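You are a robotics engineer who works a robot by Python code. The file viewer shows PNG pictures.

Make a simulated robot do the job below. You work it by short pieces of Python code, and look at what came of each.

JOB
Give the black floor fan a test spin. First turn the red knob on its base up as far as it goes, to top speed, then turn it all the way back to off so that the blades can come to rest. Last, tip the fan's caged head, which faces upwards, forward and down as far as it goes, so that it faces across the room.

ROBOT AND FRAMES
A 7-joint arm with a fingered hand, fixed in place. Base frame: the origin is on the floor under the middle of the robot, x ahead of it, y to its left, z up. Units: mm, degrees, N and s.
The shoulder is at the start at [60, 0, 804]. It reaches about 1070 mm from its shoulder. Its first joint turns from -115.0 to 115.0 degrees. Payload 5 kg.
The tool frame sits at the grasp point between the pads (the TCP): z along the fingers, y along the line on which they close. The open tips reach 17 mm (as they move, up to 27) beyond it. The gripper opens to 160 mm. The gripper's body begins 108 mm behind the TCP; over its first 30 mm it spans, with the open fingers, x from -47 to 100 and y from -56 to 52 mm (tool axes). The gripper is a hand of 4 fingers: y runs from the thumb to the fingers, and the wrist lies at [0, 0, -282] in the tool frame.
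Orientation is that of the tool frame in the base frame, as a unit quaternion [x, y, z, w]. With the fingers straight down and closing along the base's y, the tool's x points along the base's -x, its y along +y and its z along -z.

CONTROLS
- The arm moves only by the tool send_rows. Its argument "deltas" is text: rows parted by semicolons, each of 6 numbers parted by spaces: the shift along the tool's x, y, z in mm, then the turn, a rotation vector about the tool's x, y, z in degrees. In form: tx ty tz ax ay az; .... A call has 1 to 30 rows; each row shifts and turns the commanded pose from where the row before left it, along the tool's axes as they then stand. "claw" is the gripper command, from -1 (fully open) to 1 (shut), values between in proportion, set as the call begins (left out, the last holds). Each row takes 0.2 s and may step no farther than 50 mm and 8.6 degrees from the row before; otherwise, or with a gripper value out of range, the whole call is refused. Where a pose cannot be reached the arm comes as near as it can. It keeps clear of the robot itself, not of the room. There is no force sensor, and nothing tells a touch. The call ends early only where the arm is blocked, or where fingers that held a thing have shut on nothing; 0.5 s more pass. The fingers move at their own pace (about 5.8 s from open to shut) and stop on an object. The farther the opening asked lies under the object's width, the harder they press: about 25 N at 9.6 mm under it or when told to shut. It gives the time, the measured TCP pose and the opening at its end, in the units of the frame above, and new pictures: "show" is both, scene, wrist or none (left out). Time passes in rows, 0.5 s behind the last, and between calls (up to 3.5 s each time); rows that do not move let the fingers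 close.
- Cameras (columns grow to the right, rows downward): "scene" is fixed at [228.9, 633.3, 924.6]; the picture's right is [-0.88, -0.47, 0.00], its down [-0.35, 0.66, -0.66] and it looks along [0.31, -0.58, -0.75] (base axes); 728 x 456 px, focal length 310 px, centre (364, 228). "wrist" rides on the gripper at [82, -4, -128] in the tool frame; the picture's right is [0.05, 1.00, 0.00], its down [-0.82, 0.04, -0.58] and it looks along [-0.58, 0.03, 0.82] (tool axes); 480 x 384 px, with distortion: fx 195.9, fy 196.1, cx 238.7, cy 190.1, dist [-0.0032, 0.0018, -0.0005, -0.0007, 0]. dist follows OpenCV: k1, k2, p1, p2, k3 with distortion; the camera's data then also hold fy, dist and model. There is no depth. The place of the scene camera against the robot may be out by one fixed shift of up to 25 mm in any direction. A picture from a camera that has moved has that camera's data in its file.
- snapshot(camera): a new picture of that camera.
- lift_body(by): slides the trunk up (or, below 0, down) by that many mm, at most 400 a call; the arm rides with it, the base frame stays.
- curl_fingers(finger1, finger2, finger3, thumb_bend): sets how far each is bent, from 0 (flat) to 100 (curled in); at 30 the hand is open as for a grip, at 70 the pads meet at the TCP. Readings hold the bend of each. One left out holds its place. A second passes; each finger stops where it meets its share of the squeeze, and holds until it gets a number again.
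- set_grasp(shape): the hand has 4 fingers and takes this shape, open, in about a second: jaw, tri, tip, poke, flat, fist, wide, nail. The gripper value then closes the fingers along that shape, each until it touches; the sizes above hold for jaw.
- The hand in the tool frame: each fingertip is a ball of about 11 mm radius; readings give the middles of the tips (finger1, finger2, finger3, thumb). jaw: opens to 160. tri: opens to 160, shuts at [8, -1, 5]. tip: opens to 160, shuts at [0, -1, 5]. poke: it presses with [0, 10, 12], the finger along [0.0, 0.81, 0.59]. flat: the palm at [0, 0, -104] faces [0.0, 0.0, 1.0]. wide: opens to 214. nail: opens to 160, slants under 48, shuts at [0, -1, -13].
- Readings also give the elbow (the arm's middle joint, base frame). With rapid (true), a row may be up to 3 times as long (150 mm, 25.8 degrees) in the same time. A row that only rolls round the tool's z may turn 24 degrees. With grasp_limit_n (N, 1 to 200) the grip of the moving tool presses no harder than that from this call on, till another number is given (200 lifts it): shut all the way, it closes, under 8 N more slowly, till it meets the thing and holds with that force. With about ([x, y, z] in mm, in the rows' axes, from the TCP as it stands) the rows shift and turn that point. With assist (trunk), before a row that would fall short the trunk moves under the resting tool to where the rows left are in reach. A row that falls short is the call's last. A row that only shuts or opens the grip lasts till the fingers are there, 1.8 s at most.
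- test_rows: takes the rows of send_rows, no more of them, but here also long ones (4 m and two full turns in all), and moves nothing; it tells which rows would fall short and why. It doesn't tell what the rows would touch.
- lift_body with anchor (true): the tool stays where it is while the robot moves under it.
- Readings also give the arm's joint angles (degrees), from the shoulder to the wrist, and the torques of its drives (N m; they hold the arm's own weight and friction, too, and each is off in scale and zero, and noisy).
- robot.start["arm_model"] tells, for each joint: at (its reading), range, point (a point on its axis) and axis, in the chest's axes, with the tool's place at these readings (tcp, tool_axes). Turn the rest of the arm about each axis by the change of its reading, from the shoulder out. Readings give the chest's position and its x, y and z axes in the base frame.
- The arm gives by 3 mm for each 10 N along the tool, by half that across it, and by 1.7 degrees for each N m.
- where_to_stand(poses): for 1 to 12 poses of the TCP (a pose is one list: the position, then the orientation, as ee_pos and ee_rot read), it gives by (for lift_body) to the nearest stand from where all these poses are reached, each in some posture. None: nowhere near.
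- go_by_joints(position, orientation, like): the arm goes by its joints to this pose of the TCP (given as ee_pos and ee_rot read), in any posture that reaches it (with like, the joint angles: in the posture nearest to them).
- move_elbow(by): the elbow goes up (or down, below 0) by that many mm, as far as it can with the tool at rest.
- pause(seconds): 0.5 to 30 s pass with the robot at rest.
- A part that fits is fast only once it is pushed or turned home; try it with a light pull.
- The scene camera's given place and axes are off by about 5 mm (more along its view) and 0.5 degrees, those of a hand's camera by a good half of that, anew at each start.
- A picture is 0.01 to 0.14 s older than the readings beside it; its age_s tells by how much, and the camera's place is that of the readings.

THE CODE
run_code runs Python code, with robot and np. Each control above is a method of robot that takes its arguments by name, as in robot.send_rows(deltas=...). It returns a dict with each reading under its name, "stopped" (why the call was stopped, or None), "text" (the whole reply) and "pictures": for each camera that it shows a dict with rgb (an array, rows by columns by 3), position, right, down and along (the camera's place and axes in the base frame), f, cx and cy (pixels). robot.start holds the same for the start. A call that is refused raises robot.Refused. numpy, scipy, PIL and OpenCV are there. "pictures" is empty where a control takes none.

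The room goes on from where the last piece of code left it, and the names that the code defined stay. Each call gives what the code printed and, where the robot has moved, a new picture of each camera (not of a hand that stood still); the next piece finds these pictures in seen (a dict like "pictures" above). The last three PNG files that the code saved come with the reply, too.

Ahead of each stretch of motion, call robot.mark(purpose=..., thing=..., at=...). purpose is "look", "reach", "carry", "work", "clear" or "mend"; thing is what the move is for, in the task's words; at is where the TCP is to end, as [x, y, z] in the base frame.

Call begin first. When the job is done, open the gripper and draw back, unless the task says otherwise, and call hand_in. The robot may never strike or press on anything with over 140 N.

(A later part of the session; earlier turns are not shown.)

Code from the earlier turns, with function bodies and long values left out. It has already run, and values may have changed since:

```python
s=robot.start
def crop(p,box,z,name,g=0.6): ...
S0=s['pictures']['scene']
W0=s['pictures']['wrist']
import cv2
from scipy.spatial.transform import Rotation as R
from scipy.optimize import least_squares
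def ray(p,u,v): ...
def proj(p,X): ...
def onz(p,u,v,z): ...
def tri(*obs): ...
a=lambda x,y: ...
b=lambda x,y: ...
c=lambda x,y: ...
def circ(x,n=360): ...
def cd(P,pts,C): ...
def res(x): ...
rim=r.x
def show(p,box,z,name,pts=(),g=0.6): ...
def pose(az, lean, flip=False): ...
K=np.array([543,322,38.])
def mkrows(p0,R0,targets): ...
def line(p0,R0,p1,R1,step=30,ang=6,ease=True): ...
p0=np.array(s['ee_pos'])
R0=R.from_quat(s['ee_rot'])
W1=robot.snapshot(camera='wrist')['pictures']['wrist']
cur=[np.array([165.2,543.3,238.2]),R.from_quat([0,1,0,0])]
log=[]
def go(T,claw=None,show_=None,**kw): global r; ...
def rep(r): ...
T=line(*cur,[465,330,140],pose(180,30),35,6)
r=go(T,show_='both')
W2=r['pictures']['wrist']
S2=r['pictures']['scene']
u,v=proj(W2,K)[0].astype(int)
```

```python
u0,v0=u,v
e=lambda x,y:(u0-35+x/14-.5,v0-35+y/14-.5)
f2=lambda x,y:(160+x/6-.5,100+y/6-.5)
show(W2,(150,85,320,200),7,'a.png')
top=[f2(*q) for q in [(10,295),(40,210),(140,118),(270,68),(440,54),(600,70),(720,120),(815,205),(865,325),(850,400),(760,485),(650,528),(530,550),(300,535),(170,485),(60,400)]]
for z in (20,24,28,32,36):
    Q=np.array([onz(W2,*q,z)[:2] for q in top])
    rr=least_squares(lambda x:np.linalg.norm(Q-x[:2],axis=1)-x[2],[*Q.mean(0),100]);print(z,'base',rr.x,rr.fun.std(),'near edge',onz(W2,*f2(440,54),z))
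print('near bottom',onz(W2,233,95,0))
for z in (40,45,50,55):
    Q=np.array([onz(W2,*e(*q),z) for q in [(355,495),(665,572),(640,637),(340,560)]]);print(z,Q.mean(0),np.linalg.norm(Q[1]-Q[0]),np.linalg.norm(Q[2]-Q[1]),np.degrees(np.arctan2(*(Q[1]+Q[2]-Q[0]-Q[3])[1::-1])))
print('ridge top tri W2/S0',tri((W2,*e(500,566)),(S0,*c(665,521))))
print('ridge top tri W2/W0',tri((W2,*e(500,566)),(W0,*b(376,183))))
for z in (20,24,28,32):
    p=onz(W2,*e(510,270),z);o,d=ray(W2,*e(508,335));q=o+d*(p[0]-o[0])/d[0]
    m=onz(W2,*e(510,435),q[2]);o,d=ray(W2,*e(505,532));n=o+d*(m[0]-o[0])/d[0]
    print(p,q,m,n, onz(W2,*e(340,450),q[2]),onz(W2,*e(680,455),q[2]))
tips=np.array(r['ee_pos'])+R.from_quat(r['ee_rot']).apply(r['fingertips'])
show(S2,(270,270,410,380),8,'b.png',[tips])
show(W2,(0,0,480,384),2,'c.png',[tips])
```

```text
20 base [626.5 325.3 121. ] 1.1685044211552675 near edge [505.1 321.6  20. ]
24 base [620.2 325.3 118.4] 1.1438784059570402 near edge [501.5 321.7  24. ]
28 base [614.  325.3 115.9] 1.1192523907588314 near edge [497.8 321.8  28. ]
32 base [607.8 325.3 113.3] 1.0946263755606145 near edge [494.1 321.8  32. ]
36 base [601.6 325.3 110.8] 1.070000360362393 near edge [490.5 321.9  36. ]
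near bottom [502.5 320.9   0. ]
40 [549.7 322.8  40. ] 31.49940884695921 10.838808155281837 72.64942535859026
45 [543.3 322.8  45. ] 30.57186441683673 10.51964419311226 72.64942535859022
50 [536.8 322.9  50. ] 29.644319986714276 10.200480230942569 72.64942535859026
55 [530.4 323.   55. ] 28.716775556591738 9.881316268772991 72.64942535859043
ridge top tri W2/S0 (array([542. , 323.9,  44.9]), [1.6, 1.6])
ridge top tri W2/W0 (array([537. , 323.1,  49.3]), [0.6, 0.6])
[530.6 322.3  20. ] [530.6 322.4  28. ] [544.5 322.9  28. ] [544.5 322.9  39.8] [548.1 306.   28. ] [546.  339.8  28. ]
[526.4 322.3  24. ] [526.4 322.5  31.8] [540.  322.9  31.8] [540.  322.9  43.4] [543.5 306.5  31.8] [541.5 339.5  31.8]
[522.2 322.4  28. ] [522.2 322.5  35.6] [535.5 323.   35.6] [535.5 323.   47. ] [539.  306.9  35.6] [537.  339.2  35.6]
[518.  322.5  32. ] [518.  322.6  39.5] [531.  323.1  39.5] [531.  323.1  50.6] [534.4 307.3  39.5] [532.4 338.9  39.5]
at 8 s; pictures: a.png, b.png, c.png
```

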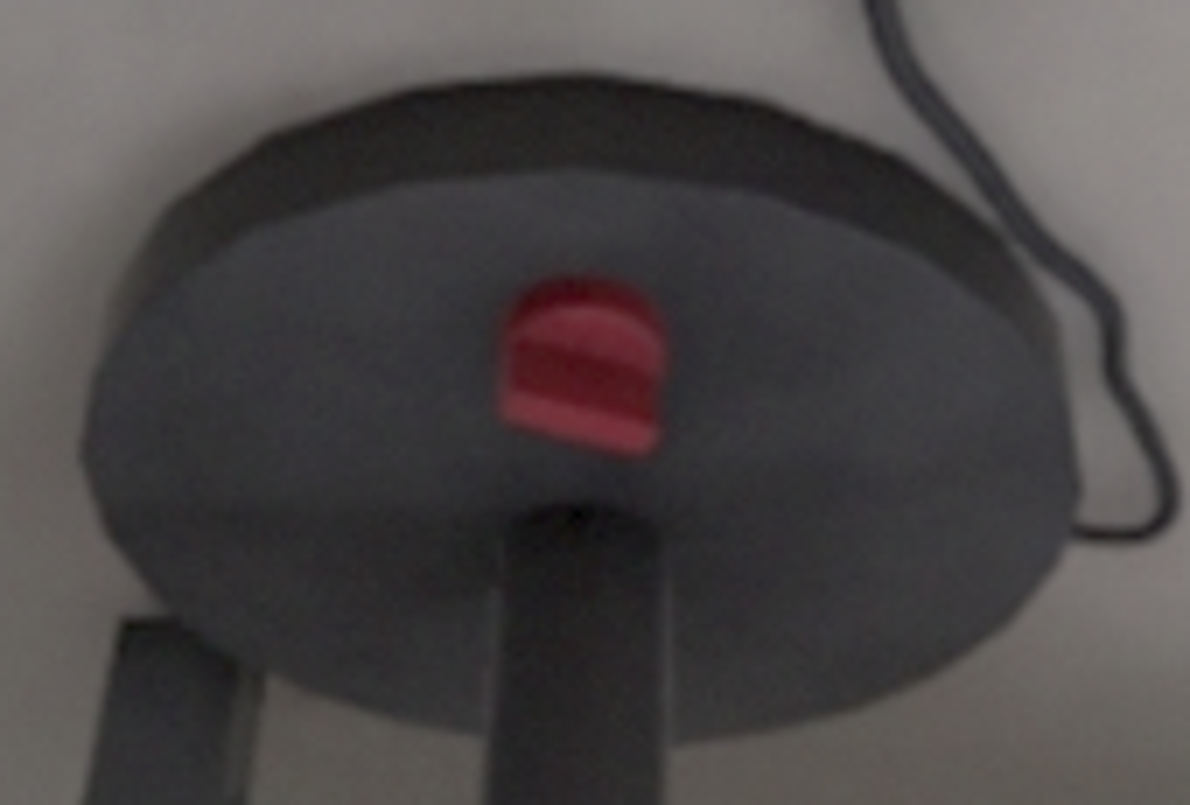

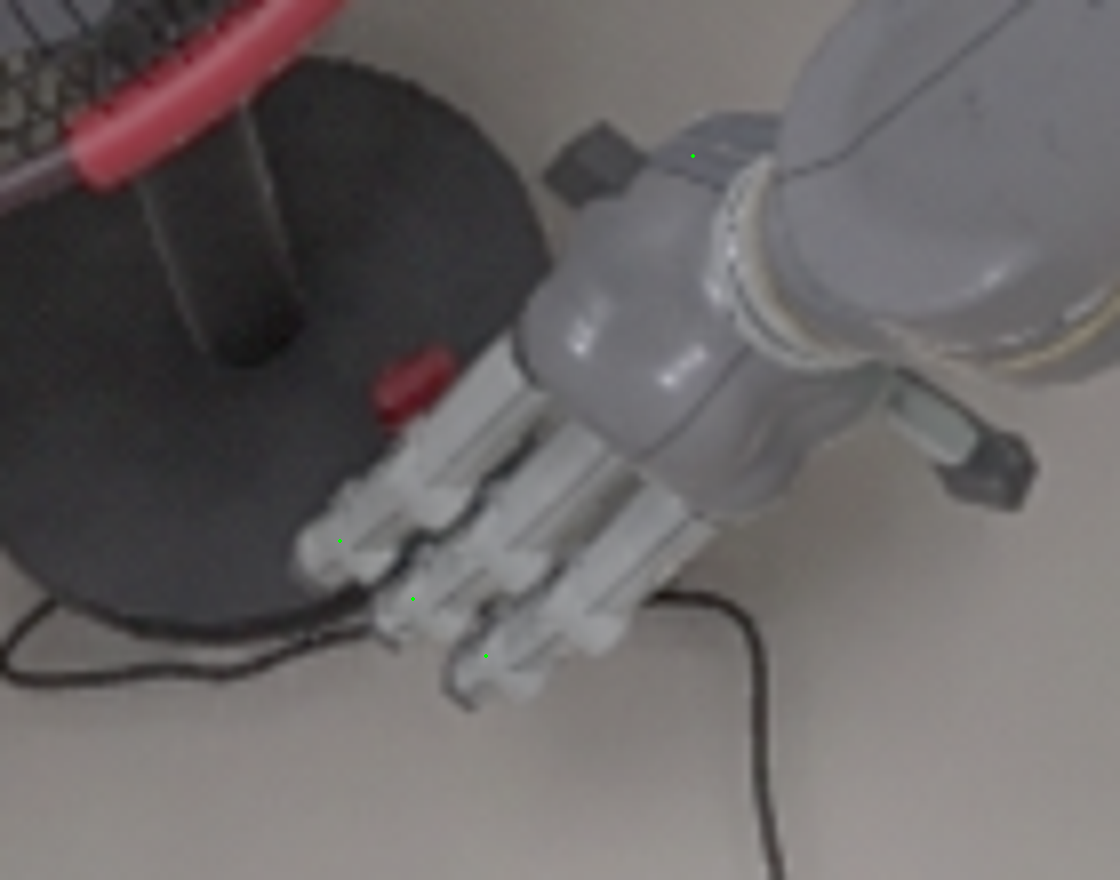

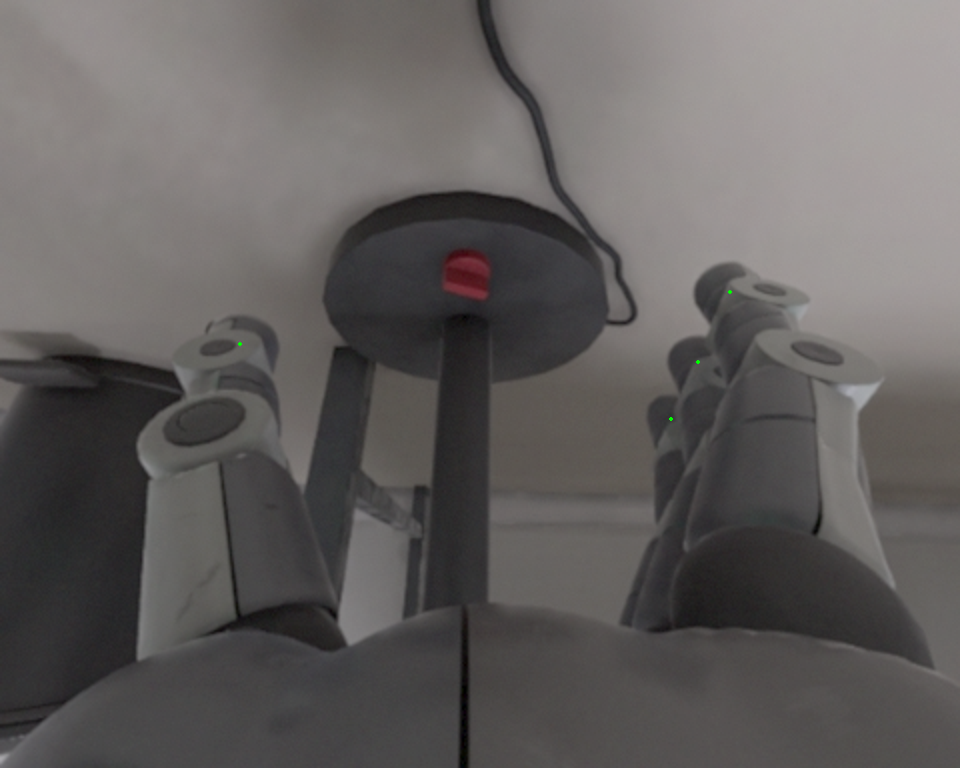

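```python
robot.mark(purpose='reach',thing='red knob',at=[543,323,47])
r=robot.set_grasp(shape='tip');rep(r)
AM=robot.start['arm_model']
def fk(q,chest):
    Q=np.eye(3);t=np.zeros(3);pts=[];axs=[]
    for i in range(7):
        p=np.array(AM['point'][i]);ax=np.array(AM['axis'][i]);ax=ax/np.linalg.norm(ax)
        pts.append(Q@p+t+chest);axs.append(Q@ax)
        Ri=R.from_rotvec(ax*np.radians(q[i]-AM['at'][i])).as_matrix()
        t=t+Q@(p-Ri@p);Q=Q@Ri
    return Q@np.array(AM['tcp'])+t+chest,R.from_matrix(Q@np.array(AM['tool_axes']).T),np.array(pts),np.array(axs)
def ik(q,chest,p1,R1):
    q=np.array(q,float)
    for _ in range(60):
        p,Q,pts,axs=fk(q,chest)
        er=np.r_[(p1-p)/300,(R1*Q.inv()).as_rotvec()]
        if np.linalg.norm(er)<1e-4:break
        J=np.vstack([np.cross(axs,p-pts).T/300,axs.T])
        q+=np.degrees(J.T@np.linalg.solve(J@J.T+1e-3*np.eye(6),er))*0.7
    return q
def cage_pts(c0,nv):
    u=np.array([1.,0,0]);v=np.cross(nv,u);t=np.linspace(0,2*np.pi,72);P=[]
    for rad,h in [(182,0),(172,30),(150,52),(110,65),(60,72),(0,75),(172,-30),(150,-52),(110,-65),(60,-72),(55,-120),(55,-170)]:
        P.append(c0+h*nv+rad*(np.outer(np.cos(t),u)+np.outer(np.sin(t),v)))
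    return np.vstack(P)
def segd(P,A,B):
    t=np.clip((P-A)@(B-A)/((B-A)@(B-A)),0,1);return np.linalg.norm(P-A-np.outer(t,B-A),axis=1).min()
CP=cage_pts(rim[:3]-[8,0,0],circ(rim)[1])
chest=np.array(r['chest position']);print(fk(r['joint angles'],chest)[0],fk(r['joint angles'],chest)[2])
KC=np.array([543.5,322.8,43.])
for lean in (30,38):
    q=r['joint angles']
    for p1,R1 in line(*cur,KC,pose(251,lean)):q=ik(q,chest,p1,R1)
    for az in range(251,80,-5):
        q=ik(q,chest,KC,pose(az,lean));p,Q,pts,_=fk(q,chest)
        if az%20==11:print(lean,az,q,pts[3],'fore',round(min(segd(CP,pts[4],pts[5]),segd(CP,pts[3],pts[4]))),'hand',round(segd(CP,pts[5],p)))
```

```text
t 9.3 pos [465.2, 329.9, 138.1] err [ 0.2 -0.1 -1.9] rot err [-0.3  0.1  0.1] w 159.8
 q [-75.3, 35.0, -26.7, 125.9, -67.2, 12.0, 24.5] tq [-0.29, -20.26, -3.75, -6.84, -0.03, 0.21, 0.17] elbow [141.9, 239.3, 723.7] chest [-0.1, -0.3, 424.4]
 tips [[29.5, 121.5, -12.0], [0.3, 90.0, 6.0], [-29.5, 121.2, -12.1], [0.1, -92.6, 4.5]] [3.0, 30.0, 3.0, 25.0]
[463.8 329.3 139.2] [[ 59.9  -0.5 324.5]
 [ 59.9  -0.5 424.5]
 [ 76.8  63.9 519.5]
 [140.7 237.5 721.2]
 [212.2 288.7 623. ]
 [323.7 330.3 383.5]
 [358.5 330.1 322.8]]
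30 251 [-67.9  69.2 -53.2 112.9 -45.  -73.6 -14.4] [228.6 330.3 539.8] fore 102 hand 120
30 231 [-74.   67.4 -52.3 117.9 -40.2 -60.4  -4.9] [191.  343.1 550.8] fore 126 hand 138
30 211 [-79.5  65.8 -50.8 119.3 -40.1 -44.1   7.7] [156.  350.9 560.4] fore 143 hand 151
30 191 [-80.5  62.1 -45.7 116.9 -49.1 -23.   23.5] [146.3 344.7 581.3] fore 144 hand 159
30 171 [-66.4  53.4 -25.  111.  -62.8   8.7  29.9] [208.  296.9 626.5] fore 117 hand 156
30 151 [-58.7  53.8 -14.  102.5 -53.2  30.1  23.8] [242.1 280.6 621.9] fore 95 hand 142
30 131 [-55.8  57.4 -11.   92.4 -44.9  46.8  23.2] [260.8 282.1 600.6] fore 75 hand 127
30 111 [-53.5  61.9 -10.6  81.4 -38.6  62.3  25.2] [279.6 284.1 572.7] fore 51 hand 112
30 91 [-50.7  66.7 -11.4  70.5 -33.7  76.6  28.9] [300.7 281.2 542.2] fore 29 hand 100
38 251 [-67.9  74.2 -54.8 115.5 -29.  -86.5 -15.8] [232.1 338.1 507.8] fore 122 hand 155
38 231 [-75.8  72.3 -53.4 121.8 -22.3 -71.5  -8.9] [183.1 355.9 519.5] fore 154 hand 171
38 211 [-83.6  70.9 -52.1 123.5 -19.5 -51.8  -0.2] [132.5 367.1 528.5] fore 180 hand 182
38 191 [-87.5  68.  -49.  120.5 -22.7 -27.5   8.6] [105.4 366.3 545.2] fore 187 hand 189
38 171 [-84.7  63.9 -42.  113.1 -26.5  -0.8  12.6] [119.3 355.8 568.5] fore 175 hand 190
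38 151 [-79.7  63.3 -36.  102.6 -24.4  23.8  11.7] [147.2 349.4 569.9] fore 156 hand 175
38 131 [-75.2  66.5 -33.9  90.1 -20.8  46.1  11.2] [175.3 349.4 548.8] fore 135 hand 158
38 111 [-70.   71.5 -34.   76.3 -18.4  67.4  12.2] [209.4 346.5 516.3] fore 110 hand 141
38 91 [-63.7  77.2 -34.9  62.  -17.4  87.8  14.6] [250.5 334.1 479. ] fore 82 hand 126
at 9 s; pictures: scene, wrist
```

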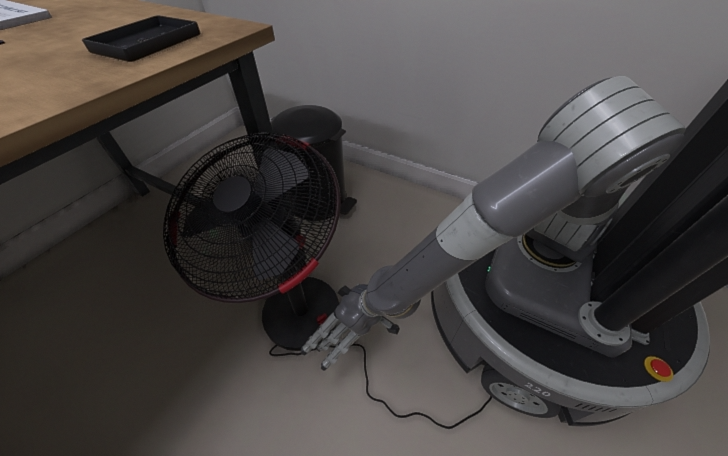

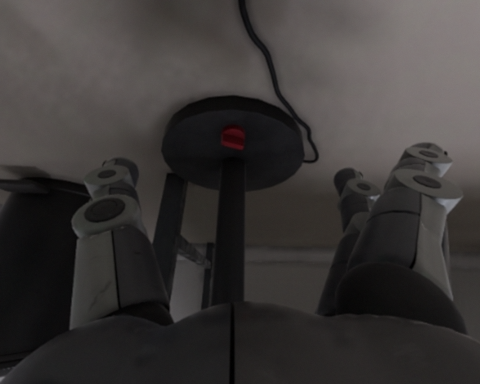

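```python
LEAN=36
Rg=pose(251,LEAN)
pre=KC-Rg.apply([0,0,55])
T=line(*cur,pre,Rg,30,5)
print(len(T),robot.test_rows(deltas=mkrows(*cur,T))['text'])
r=go(T,claw=0.55,show_='both');rep(r)
def clear(r):
    p,Q,pts,_=fk(r['joint angles'],np.array(r['chest position']))
    print(' cage dist fore',round(min(segd(CP,pts[4],pts[5]),segd(CP,pts[3],pts[4]))),'hand',round(segd(CP,pts[5],p)))
clear(r)
W3=r['pictures']['wrist'];S3=r['pictures']['scene']
def knobpts(c,ang,top=44,disc=31.5):
    A=np.radians(ang);d=np.array([np.cos(A),np.sin(A),0]);n=np.array([-d[1],d[0],0]);c=np.array([c[0],c[1],0.])
    t=np.linspace(0,2*np.pi,24)
    P=[c+15*i*d+4.7*j*n+[0,0,z] for i in(-1,1) for j in(-1,1) for z in(top,disc)]
    return np.vstack([P,c+np.stack([16.5*np.cos(t),16.5*np.sin(t),disc+0*t],1)])
u,v=proj(W3,KC)[0].astype(int);print(u,v)
show(W3,(u-40,v-45,u+40,v+35),12,'b.png',[knobpts(KC,71)])
```

```text
19 every row is in reach
fingertips at the last pose, as now bent (base frame): [[409.0, 301.0, 79.0], [449.0, 324.0, 82.0], [424.0, 347.0, 114.0], [622.0, 263.0, 83.0]]
t 13.6 pos [533.8, 290.9, 86.3] err [ 0.8 -1.3 -1.2] rot err [ 0.3 -0.1 -0. ] w 36.0
 q [-67.2, 66.7, -57.3, 120.9, -37.3, -85.5, -17.7] tq [-0.57, -21.8, -9.88, -3.38, 0.85, -0.54, 0.28] elbow [232.7, 322.9, 557.0] chest [-0.1, -0.3, 424.6]
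 tips [[29.4, 123.0, -12.7], [-0.1, 27.5, 6.7], [-29.4, 123.6, -13.5], [0.2, -30.6, 4.5]] [2.0, 61.0, 2.0, 61.0]
 cage dist fore 112 hand 148
239 152
at 14 s; pictures: scene, wrist, b.png
```

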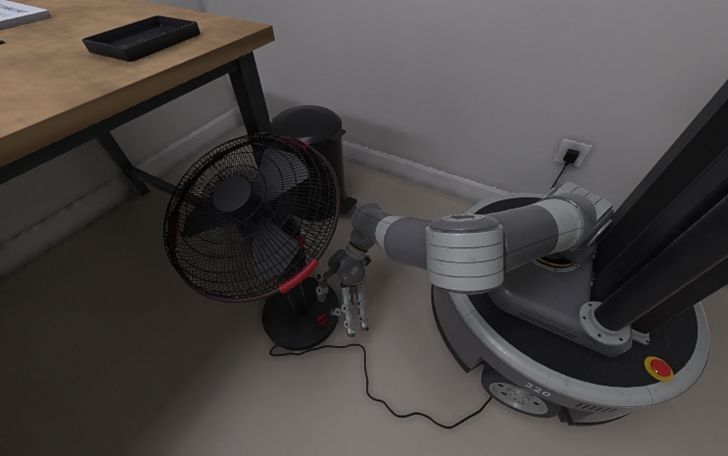

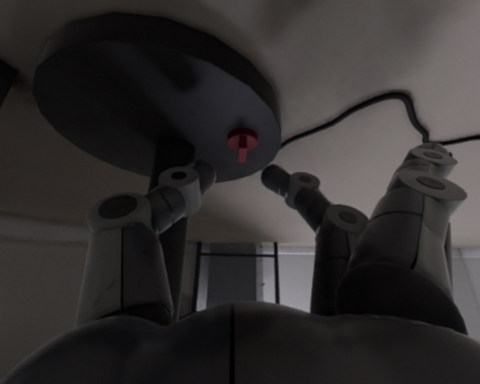

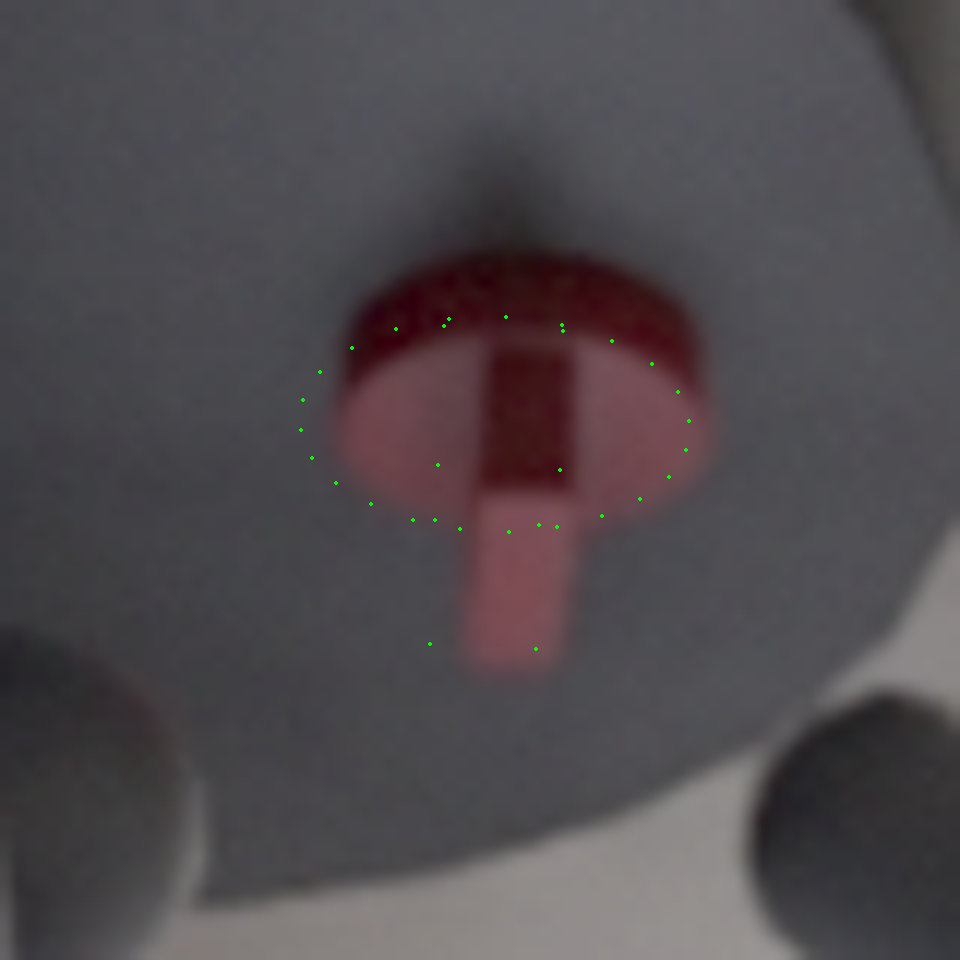

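```python
g3=lambda x,y:(199+x/12-.5,107+y/12-.5)
print('ridge top',tri((W2,*e(500,566)),(W3,*g3(518,589))))
print('disc top',tri((W2,*e(510,462)),(W3,*g3(522,445))))
print('corner',tri((W2,*e(352,497)),(W3,*g3(580,495))),tri((W2,*e(665,572)),(W3,*g3(558,677))))
for z in (44,45,46):
    Q=np.array([onz(W3,*g3(*q),z) for q in [(472,492),(580,495),(558,677),(462,672)]]);print(Q.mean(0),np.linalg.norm(Q[1]-Q[0]),np.linalg.norm(Q[2]-Q[1]),np.degrees(np.arctan2(*(Q[3]+Q[2]-Q[0]-Q[1])[1::-1])))
def balls(r,P):
    tips=np.array(r['ee_pos'])+R.from_quat(r['ee_rot']).apply(r['fingertips']);out=[]
    for t_ in tips:
        d=t_-P['position'];d/=np.linalg.norm(d);u_=np.cross(d,[0,0,1]);u_/=np.linalg.norm(u_);v_=np.cross(d,u_);t=np.linspace(0,6.28,30)
        out.append(t_+11*(np.outer(np.cos(t),u_)+np.outer(np.sin(t),v_)))
    return out
show(W3,(170,115,310,215),8,'b.png',balls(r,W3))
```

```text
ridge top (array([541. , 322.6,  46.7]), [0.1, 0.1])
disc top (array([541.3, 322.9,  33.4]), [0.4, 0.4])
corner (array([532.1, 309. ,  46.9]), [0.2, 0.2]) (array([541.5, 338.4,  46.6]), [0.6, 0.6])
[542.6 327.8  44. ] 8.496725027652193 31.865661531662024 71.69161878786363
[542.1 326.1  45. ] 8.408948942655753 31.53647081335971 71.69161878786367
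[541.5 324.3  46. ] 8.321172857659297 31.207280095057413 71.69161878786372
at 14 s; pictures: b.png
```

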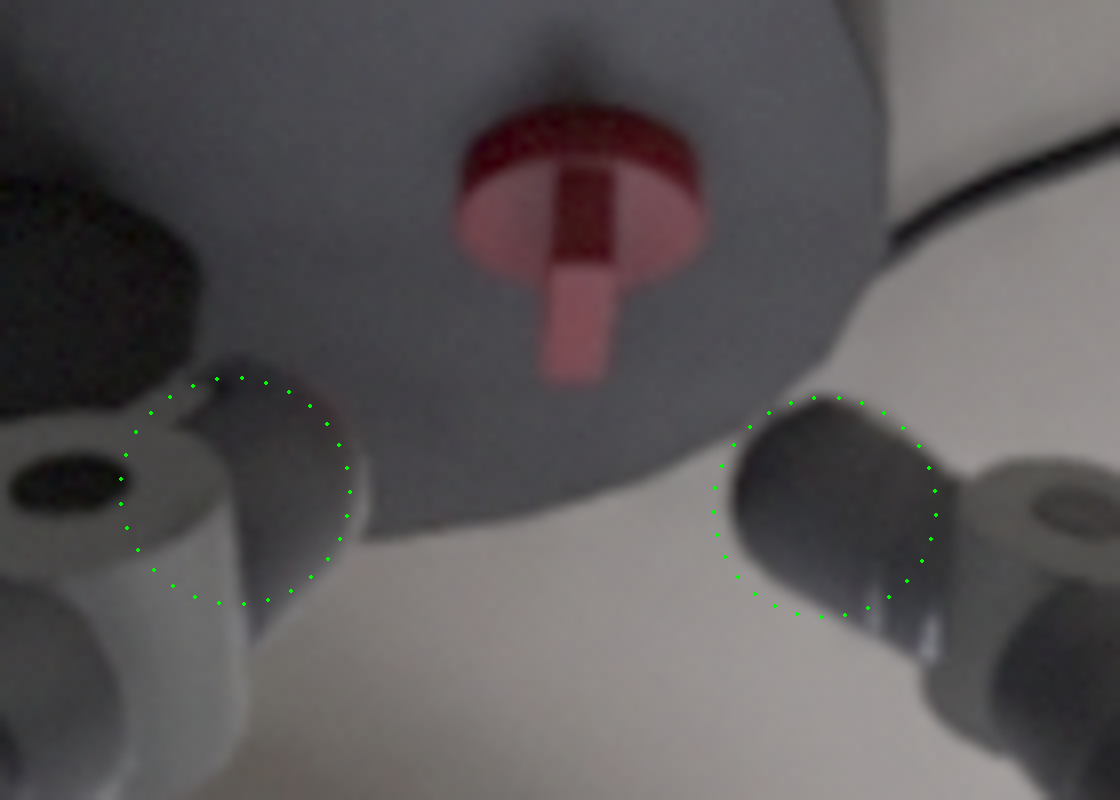

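```python
def fix(P,dr=-1.8,dd=0.5):
    P=dict(P);P['position']=P['position']+dr*P['right']+dd*P['down'];return P
for dr,dd in ((-1.8,0),(-1.8,1),(-1,0.5)):
    A_,B_=fix(W2,dr,dd),fix(W3,dr,dd)
    print('ridge top',tri((A_,*e(500,566)),(B_,*g3(518,589))),'disc top',tri((A_,*e(510,462)),(B_,*g3(522,445))))
```

```text
ridge top (array([542. , 321. ,  46.8]), [0.7, 0.7]) disc top (array([542.4, 321.3,  33.5]), [0.2, 0.2])
ridge top (array([542., 321.,  48.]), [0.7, 0.7]) disc top (array([542.4, 321.4,  34.7]), [0.2, 0.2])
ridge top (array([541.6, 321.7,  47.4]), [0.4, 0.4]) disc top (array([541.9, 322.1,  34.1]), [0.1, 0.1])
at 14 s; pictures: none, as the robot has not moved
```

```python
KC=np.array([542.2,321.8,45.3]);OFF=np.array([0,-1.3,5.3])
def kp(az,lean=None,back=0):
    Q=pose(az,LEAN if lean is None else lean);return KC-Q.apply(OFF+[0,0,back]),Q
robot.mark(purpose='reach',thing='red knob',at=[float(x) for x in kp(251.5)[0]])
r=go(line(*cur,*kp(251.5),step=15),claw=0.68,show_='wrist');rep(r)
W4=r['pictures']['wrist']
show(fix(W4),(170,125,310,225),8,'a.png',[knobpts(KC,71.5,46.5,33.3)])
```

```text
t 15.1 pos [539.8, 318.1, 48.0] err [-0.2 -1.2 -1.6] rot err [ 0.1 -0.1 -0.1] w 25.8
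 q [-66.6, 70.6, -53.3, 116.0, -34.9, -82.2, -18.2] tq [-0.46, -24.12, -10.15, -2.58, 0.95, -0.46, 0.13] elbow [235.9, 328.3, 531.3] chest [-0.1, -0.3, 424.6]
 tips [[30.2, 120.5, -11.3], [0.2, 22.9, 5.7], [-30.3, 122.2, -11.5], [-0.3, -25.2, 3.9]] [4.0, 64.0, 3.0, 63.0]
at 15 s; pictures: scene, wrist, a.png
```

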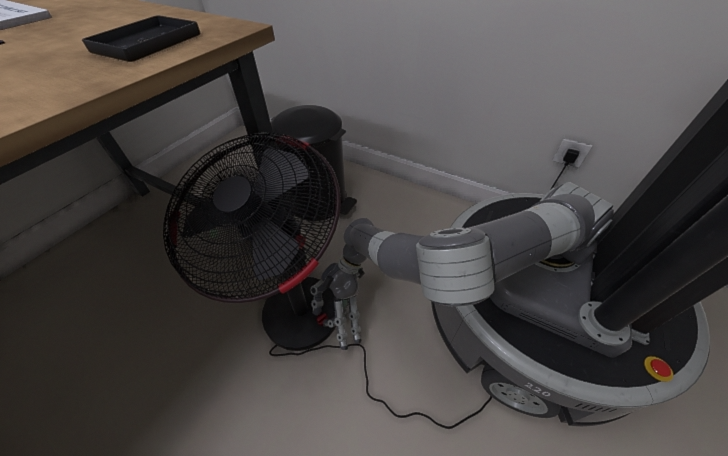

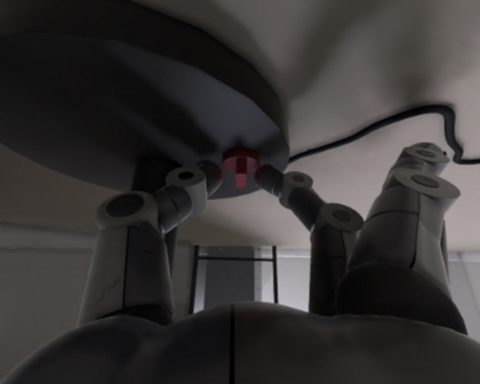

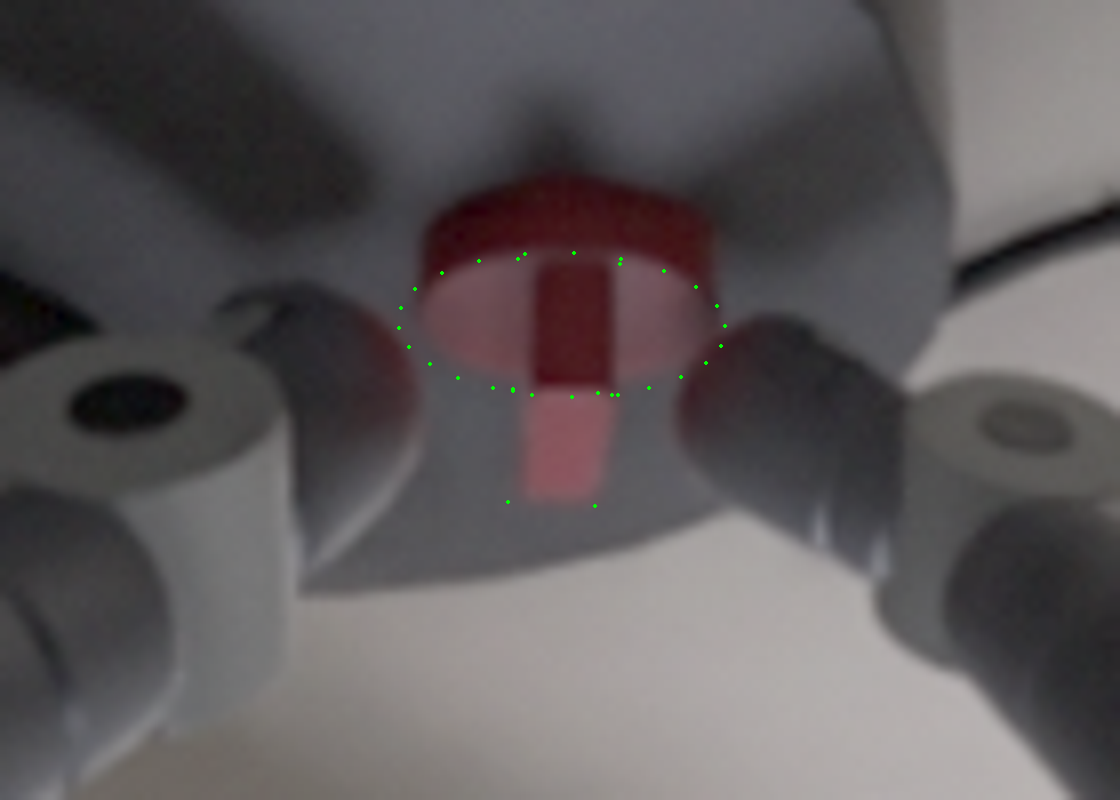

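```python
KC=np.array([541.2,322.6,45.3])
r=go([kp(251.5)]*5,claw=1,grasp_limit_n=12,show_='wrist');rep(r)
W5=r['pictures']['wrist']
show(W5,(170,125,310,225),8,'a.png')
if 3<r['grip_width']<14:
    robot.mark(purpose='work',thing='red knob',at=[float(x) for x in kp(231.5)[0]])
    r=go([kp(z) for z in np.linspace(251.5,231.5,6)[1:]],show_='both');rep(r)
    W6=r['pictures']['wrist']
    show(W6,(170,125,310,225),8,'b.png')
```

```text
t 16.6 pos [537.6, 320.6, 48.0] err [-1.4  0.5 -1.6] rot err [0.3 0.2 0.2] w 7.1
 q [-66.7, 70.4, -53.1, 116.1, -34.9, -82.2, -18.1] tq [1.34, -21.96, -10.35, -2.28, 0.55, 0.12, 0.12] elbow [234.1, 329.5, 533.0] chest [-0.1, -0.3, 424.6]
 tips [[29.8, 113.1, -4.9], [0.4, 16.3, 7.4], [-29.9, 115.4, -7.4], [-0.9, -15.4, 3.8]] [11.0, 67.0, 10.0, 68.0]
t 18.0 pos [538.7, 321.4, 49.1] err [ 0.5  0.4 -0.5] rot err [ 0.4  0.2 -0. ] w 6.5
 q [-74.0, 68.4, -52.0, 122.1, -27.9, -68.0, -10.8] tq [1.54, -20.76, -11.83, -1.44, 0.88, 0.76, 0.05] elbow [191.5, 345.2, 544.1] chest [0.5, -0.9, 424.7]
 tips [[29.3, 96.3, 4.1], [0.4, 16.3, 7.4], [-30.5, 94.6, 4.0], [-0.9, -15.4, 3.8]] [26.0, 67.0, 27.0, 68.0]
at 18 s; pictures: scene, wrist, a.png, b.png
```

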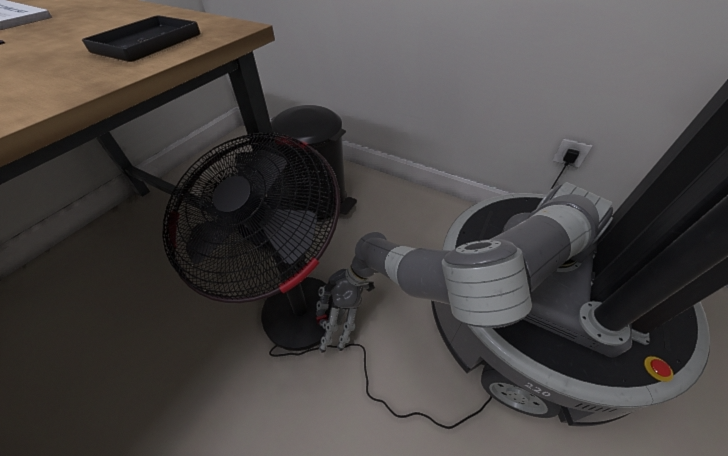

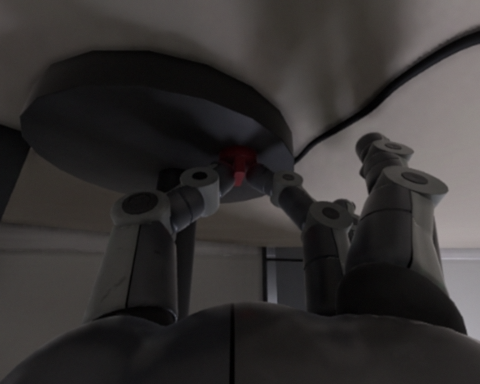

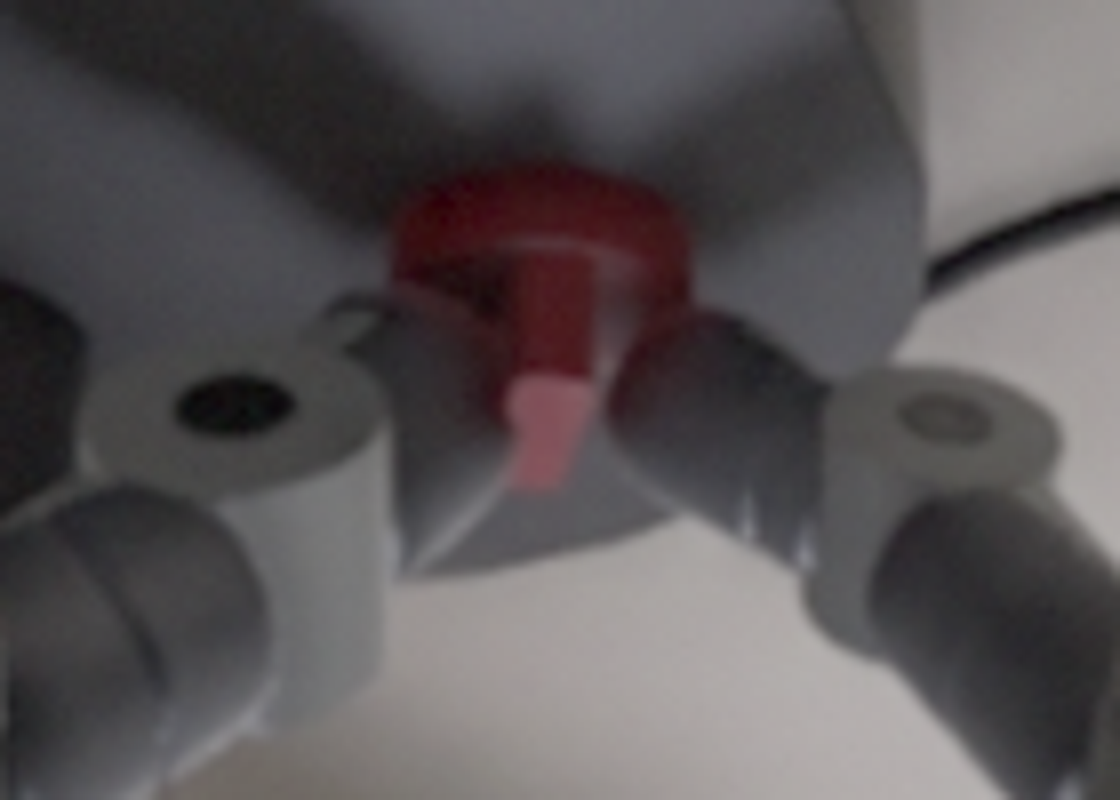

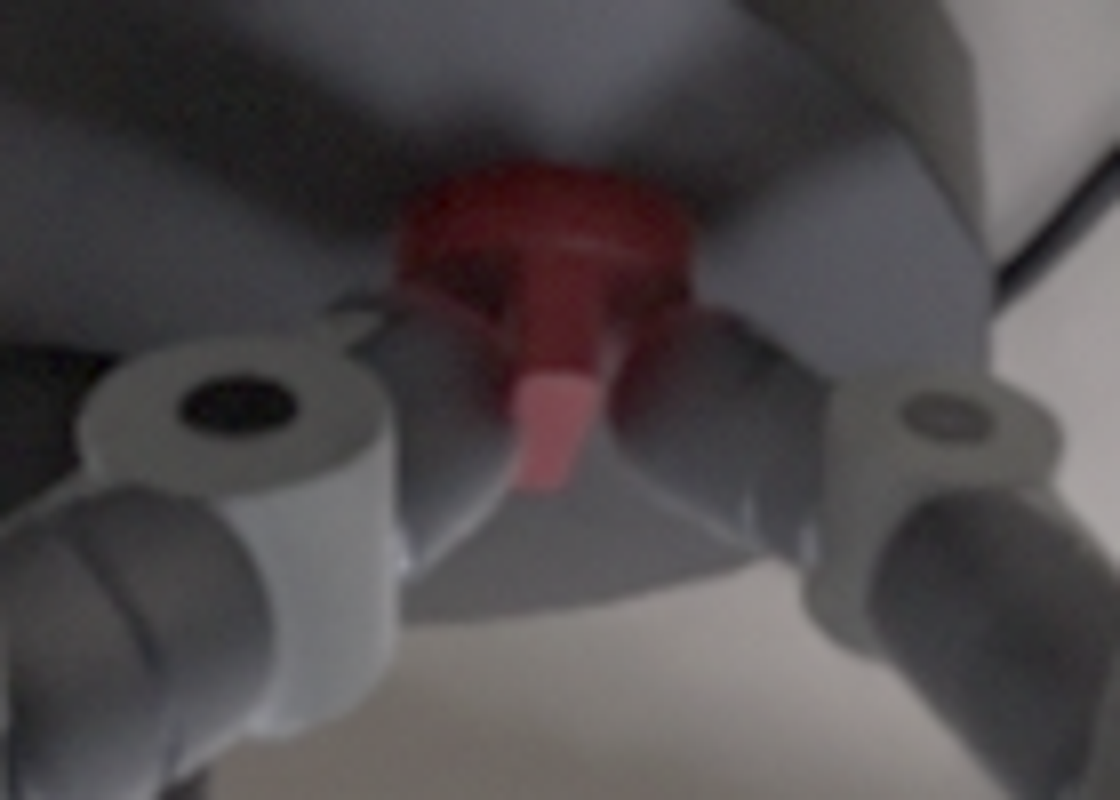

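```python
r=robot.curl_fingers(finger1=0,finger3=78);rep(r);clear(r)
W7=robot.snapshot(camera='wrist')['pictures']['wrist']
show(W7,(170,125,310,225),8,'b.png')
```

```text
t 21.2 pos [539.2, 321.1, 49.1] err [ 1.   0.1 -0.5] rot err [ 0.4  0.2 -0. ] w 119.7
 q [-74.0, 68.4, -52.0, 122.1, -28.0, -67.9, -10.8] tq [1.45, -20.68, -11.25, -0.77, 0.75, 0.47, 0.01] elbow [191.5, 345.2, 544.1] chest [0.5, -0.9, 424.6]
 tips [[30.5, 116.7, -8.4], [0.4, 16.3, 7.4], [-29.2, 74.4, 10.8], [-0.9, -15.4, 3.8]] [10.0, 67.0, 38.0, 68.0]
 cage dist fore 142 hand 163
at 21 s; pictures: scene, wrist, b.png
```

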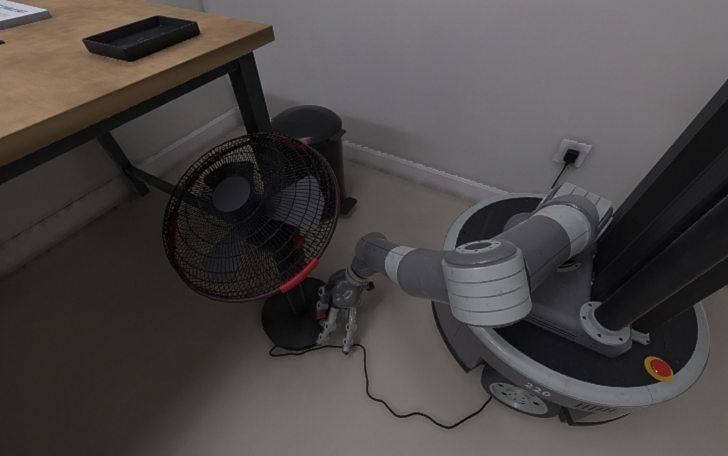

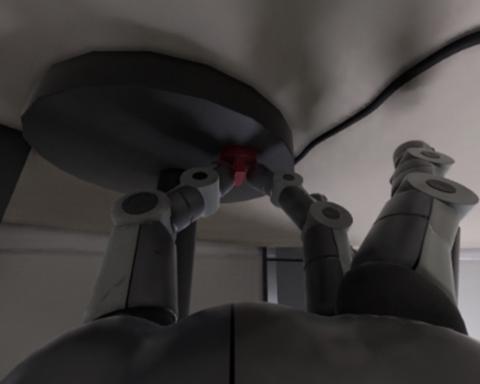

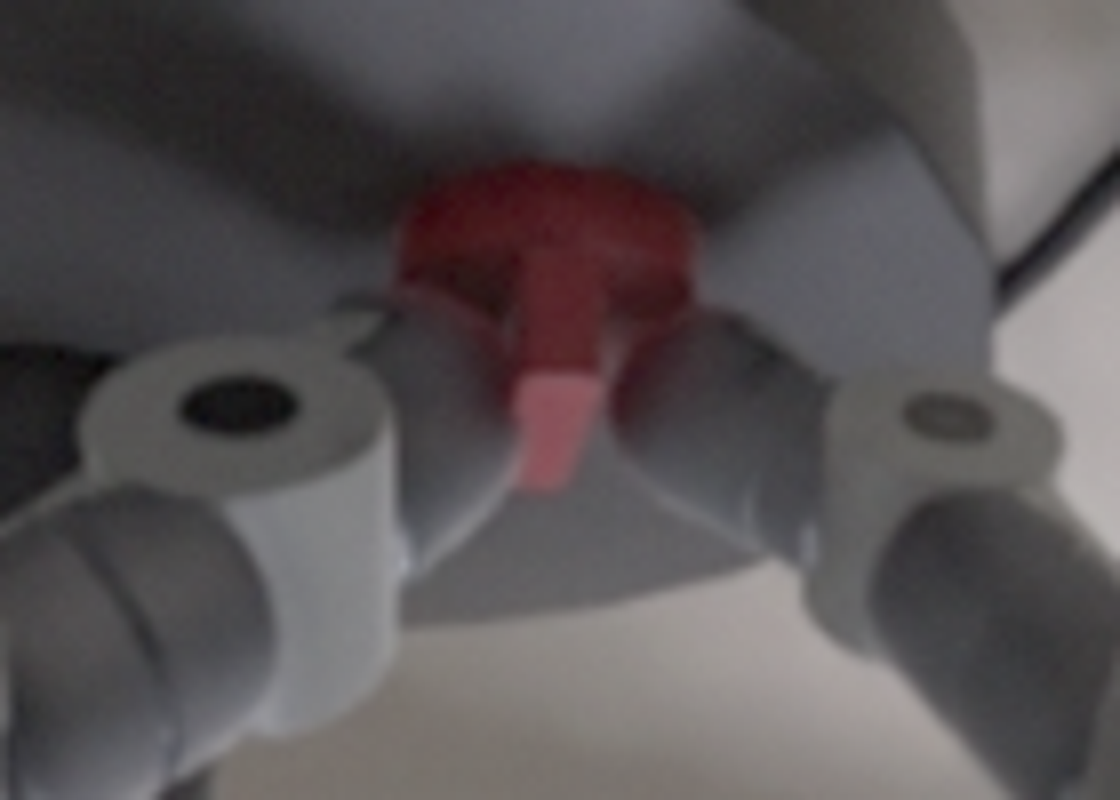

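```python
AZ=231.5
def turn(to,name='b.png',step=5):
    global AZ,r,W,S
    n=int(np.ceil(abs(to-AZ)/step))
    robot.mark(purpose='work',thing='red knob',at=[float(x) for x in kp(to)[0]])
    r=go([kp(z) for z in np.linspace(AZ,to,n+1)[1:]],show_='both');AZ=to;rep(r);clear(r)
    W=r['pictures']['wrist'];S=r['pictures']['scene']
    show(W,(200,135,280,195),12,name)
gw=lambda x,y:(200+x/12-.5,135+y/12-.5)
turn(205)
```

```text
t 22.9 pos [538.8, 320.9, 48.2] err [ 1.  -1.6 -1.4] rot err [ 0.4  0.2 -0.1] w 122.4
 q [-83.2, 65.9, -49.9, 123.5, -24.8, -42.1, 1.3] tq [0.42, -20.72, -9.56, -1.03, 0.39, 0.35, 0.27] elbow [132.0, 358.9, 558.7] chest [0.6, -0.2, 424.0]
 tips [[30.5, 117.1, -10.2], [0.4, 16.3, 7.4], [-30.3, 70.2, 11.6], [-0.9, -15.4, 3.8]] [7.0, 67.0, 39.0, 68.0]
 cage dist fore 169 hand 177
at 23 s; pictures: scene, wrist, b.png
```

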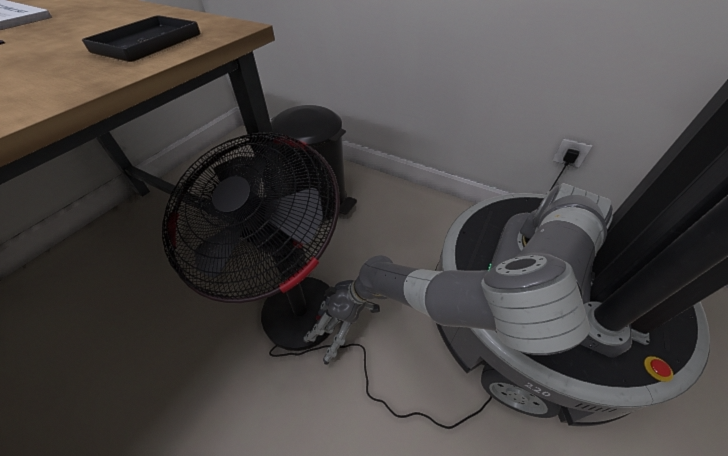

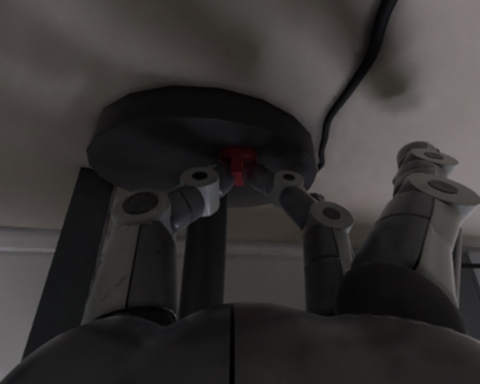

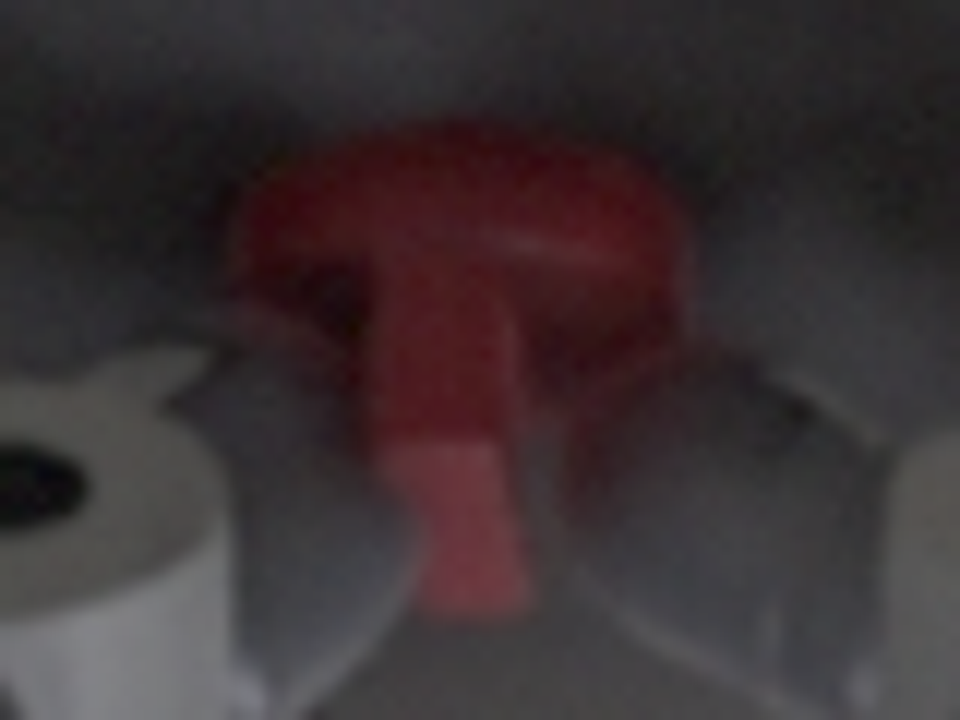

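```python
def rang(P,near,far,f=gw):
    A_,B_=onz(P,*f(*near),46.5),onz(P,*f(*far),46.5);d=A_-B_
    return round(np.degrees(np.arctan2(d[1],d[0]))%360,1),(A_+B_)/2,round(np.linalg.norm(d),1)
g8=lambda x,y:(170+x/8-.5,125+y/8-.5)
print('W4',rang(W4,(572,388),(563,500),g8));print('W5',rang(W5,(550,377),(527,492),g8));print('W6',rang(W6,(557,373),(535,492),g8));print('W7',rang(W7,(560,373),(535,492),g8))
print('now',rang(W,(437,440),(475,615)))
def shift(Sa,Sb,box):
    A_=cv2.cvtColor(np.asarray(Sa['rgb']),cv2.COLOR_RGB2GRAY).astype('float32');B_=cv2.cvtColor(np.asarray(Sb['rgb']),cv2.COLOR_RGB2GRAY).astype('float32')
    x0,y0,x1,y1=box;M=np.array([[1,0,x0],[0,1,y0]],'float32')
    try:
        cc,M=cv2.findTransformECC(A_[y0:y1,x0:x1],B_,M,cv2.MOTION_TRANSLATION,(3,100,1e-5),None,3)
        return np.round(M[:,2]-[x0,y0],2).tolist(),round(cc,2)
    except Exception as ex:return None
def fanshift(S):
    print('clip',shift(S0,S,(274,255,324,298)),'base',shift(S0,S,(256,310,290,346)),'hub',shift(S0,S,(210,174,254,214)))
fanshift(S)
for l in log[-5:]:
    if 'scene' in l['pictures']:fanshift(l['pictures']['scene'])
print(r['text'])
```

```text
W4 (np.float64(252.8), array([538.8, 319.9,  46.5]), np.float64(29.4))
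W5 (np.float64(249.1), array([540.2, 319.1,  46.5]), np.float64(30.1))
W6 (np.float64(229.7), array([540.4, 321.4,  46.5]), np.float64(31.1))
W7 (np.float64(229.1), array([540.9, 321.5,  46.5]), np.float64(31.2))
now (np.float64(211.8), array([541.7, 322.1,  46.5]), np.float64(30.4))
clip ([-0.21, -0.41], 0.94) base ([-0.51, 0.32], 1.0) hub ([-0.86, 0.52], 0.92)
clip ([-0.15, 0.04], 0.88) base ([0.05, 0.02], 1.0) hub ([0.01, 0.07], 1.0)
clip ([-1.04, 0.51], 0.83) base ([-0.35, 0.35], 1.0) hub ([-0.34, -0.08], 0.77)
clip ([-0.21, -0.41], 0.94) base ([-0.51, 0.32], 1.0) hub ([-0.86, 0.52], 0.92)
clock: 22.9
ee_pos: [538.8, 320.9, 48.2]
ee_rot: [-0.204, 0.929, 0.07, 0.301]
grip_width: 122.4
shape: fingers
bend: [7.0, 67.0, 39.0, 68.0]
fingertips: [[30.5, 117.1, -10.2], [0.4, 16.3, 7.4], [-30.3, 70.2, 11.6], [-0.9, -15.4, 3.8]]
joint angles: [-83.2, 65.9, -49.9, 123.5, -24.8, -42.1, 1.3]
joint torques: [0.42, -20.72, -9.56, -1.03, 0.39, 0.35, 0.27]
elbow: [132.0, 358.9, 558.7]
joints allow a turn about the tool's z of: [340.0, -110.0]
trunk travel left (down, up): [-33.0, 957.0]
chest position: [0.6, -0.2, 424.0]
chest axes: [[1.0, -0.0001, 0.0], [0.0001, 1.0, -0.0002], [0.0, 0.0002, 1.0]]
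at 23 s; pictures: none, as the robot has not moved
```

```python
W8,S8=W,S
turn(190);fanshift(S)
```

```text
t 23.9 pos [539.6, 323.2, 48.5] err [ 1.7 -0.1 -1.1] rot err [ 0.1 -0.2 -0.2] w 122.4
 q [-85.9, 64.6, -47.4, 120.5, -26.9, -24.2, 8.9] tq [-0.13, -21.4, -9.4, -1.32, 0.29, 0.41, 0.31] elbow [113.7, 357.4, 566.2] chest [0.7, 0.5, 426.2]
 tips [[30.5, 117.1, -10.2], [0.4, 16.3, 7.4], [-30.3, 70.2, 11.6], [-0.9, -15.4, 3.8]] [7.0, 67.0, 39.0, 68.0]
 cage dist fore 173 hand 182
clip ([-0.45, 0.27], 0.9) base ([-0.04, 0.38], 1.0) hub ([-0.22, 0.2], 0.9)
at 24 s; pictures: scene, wrist, b.png
```

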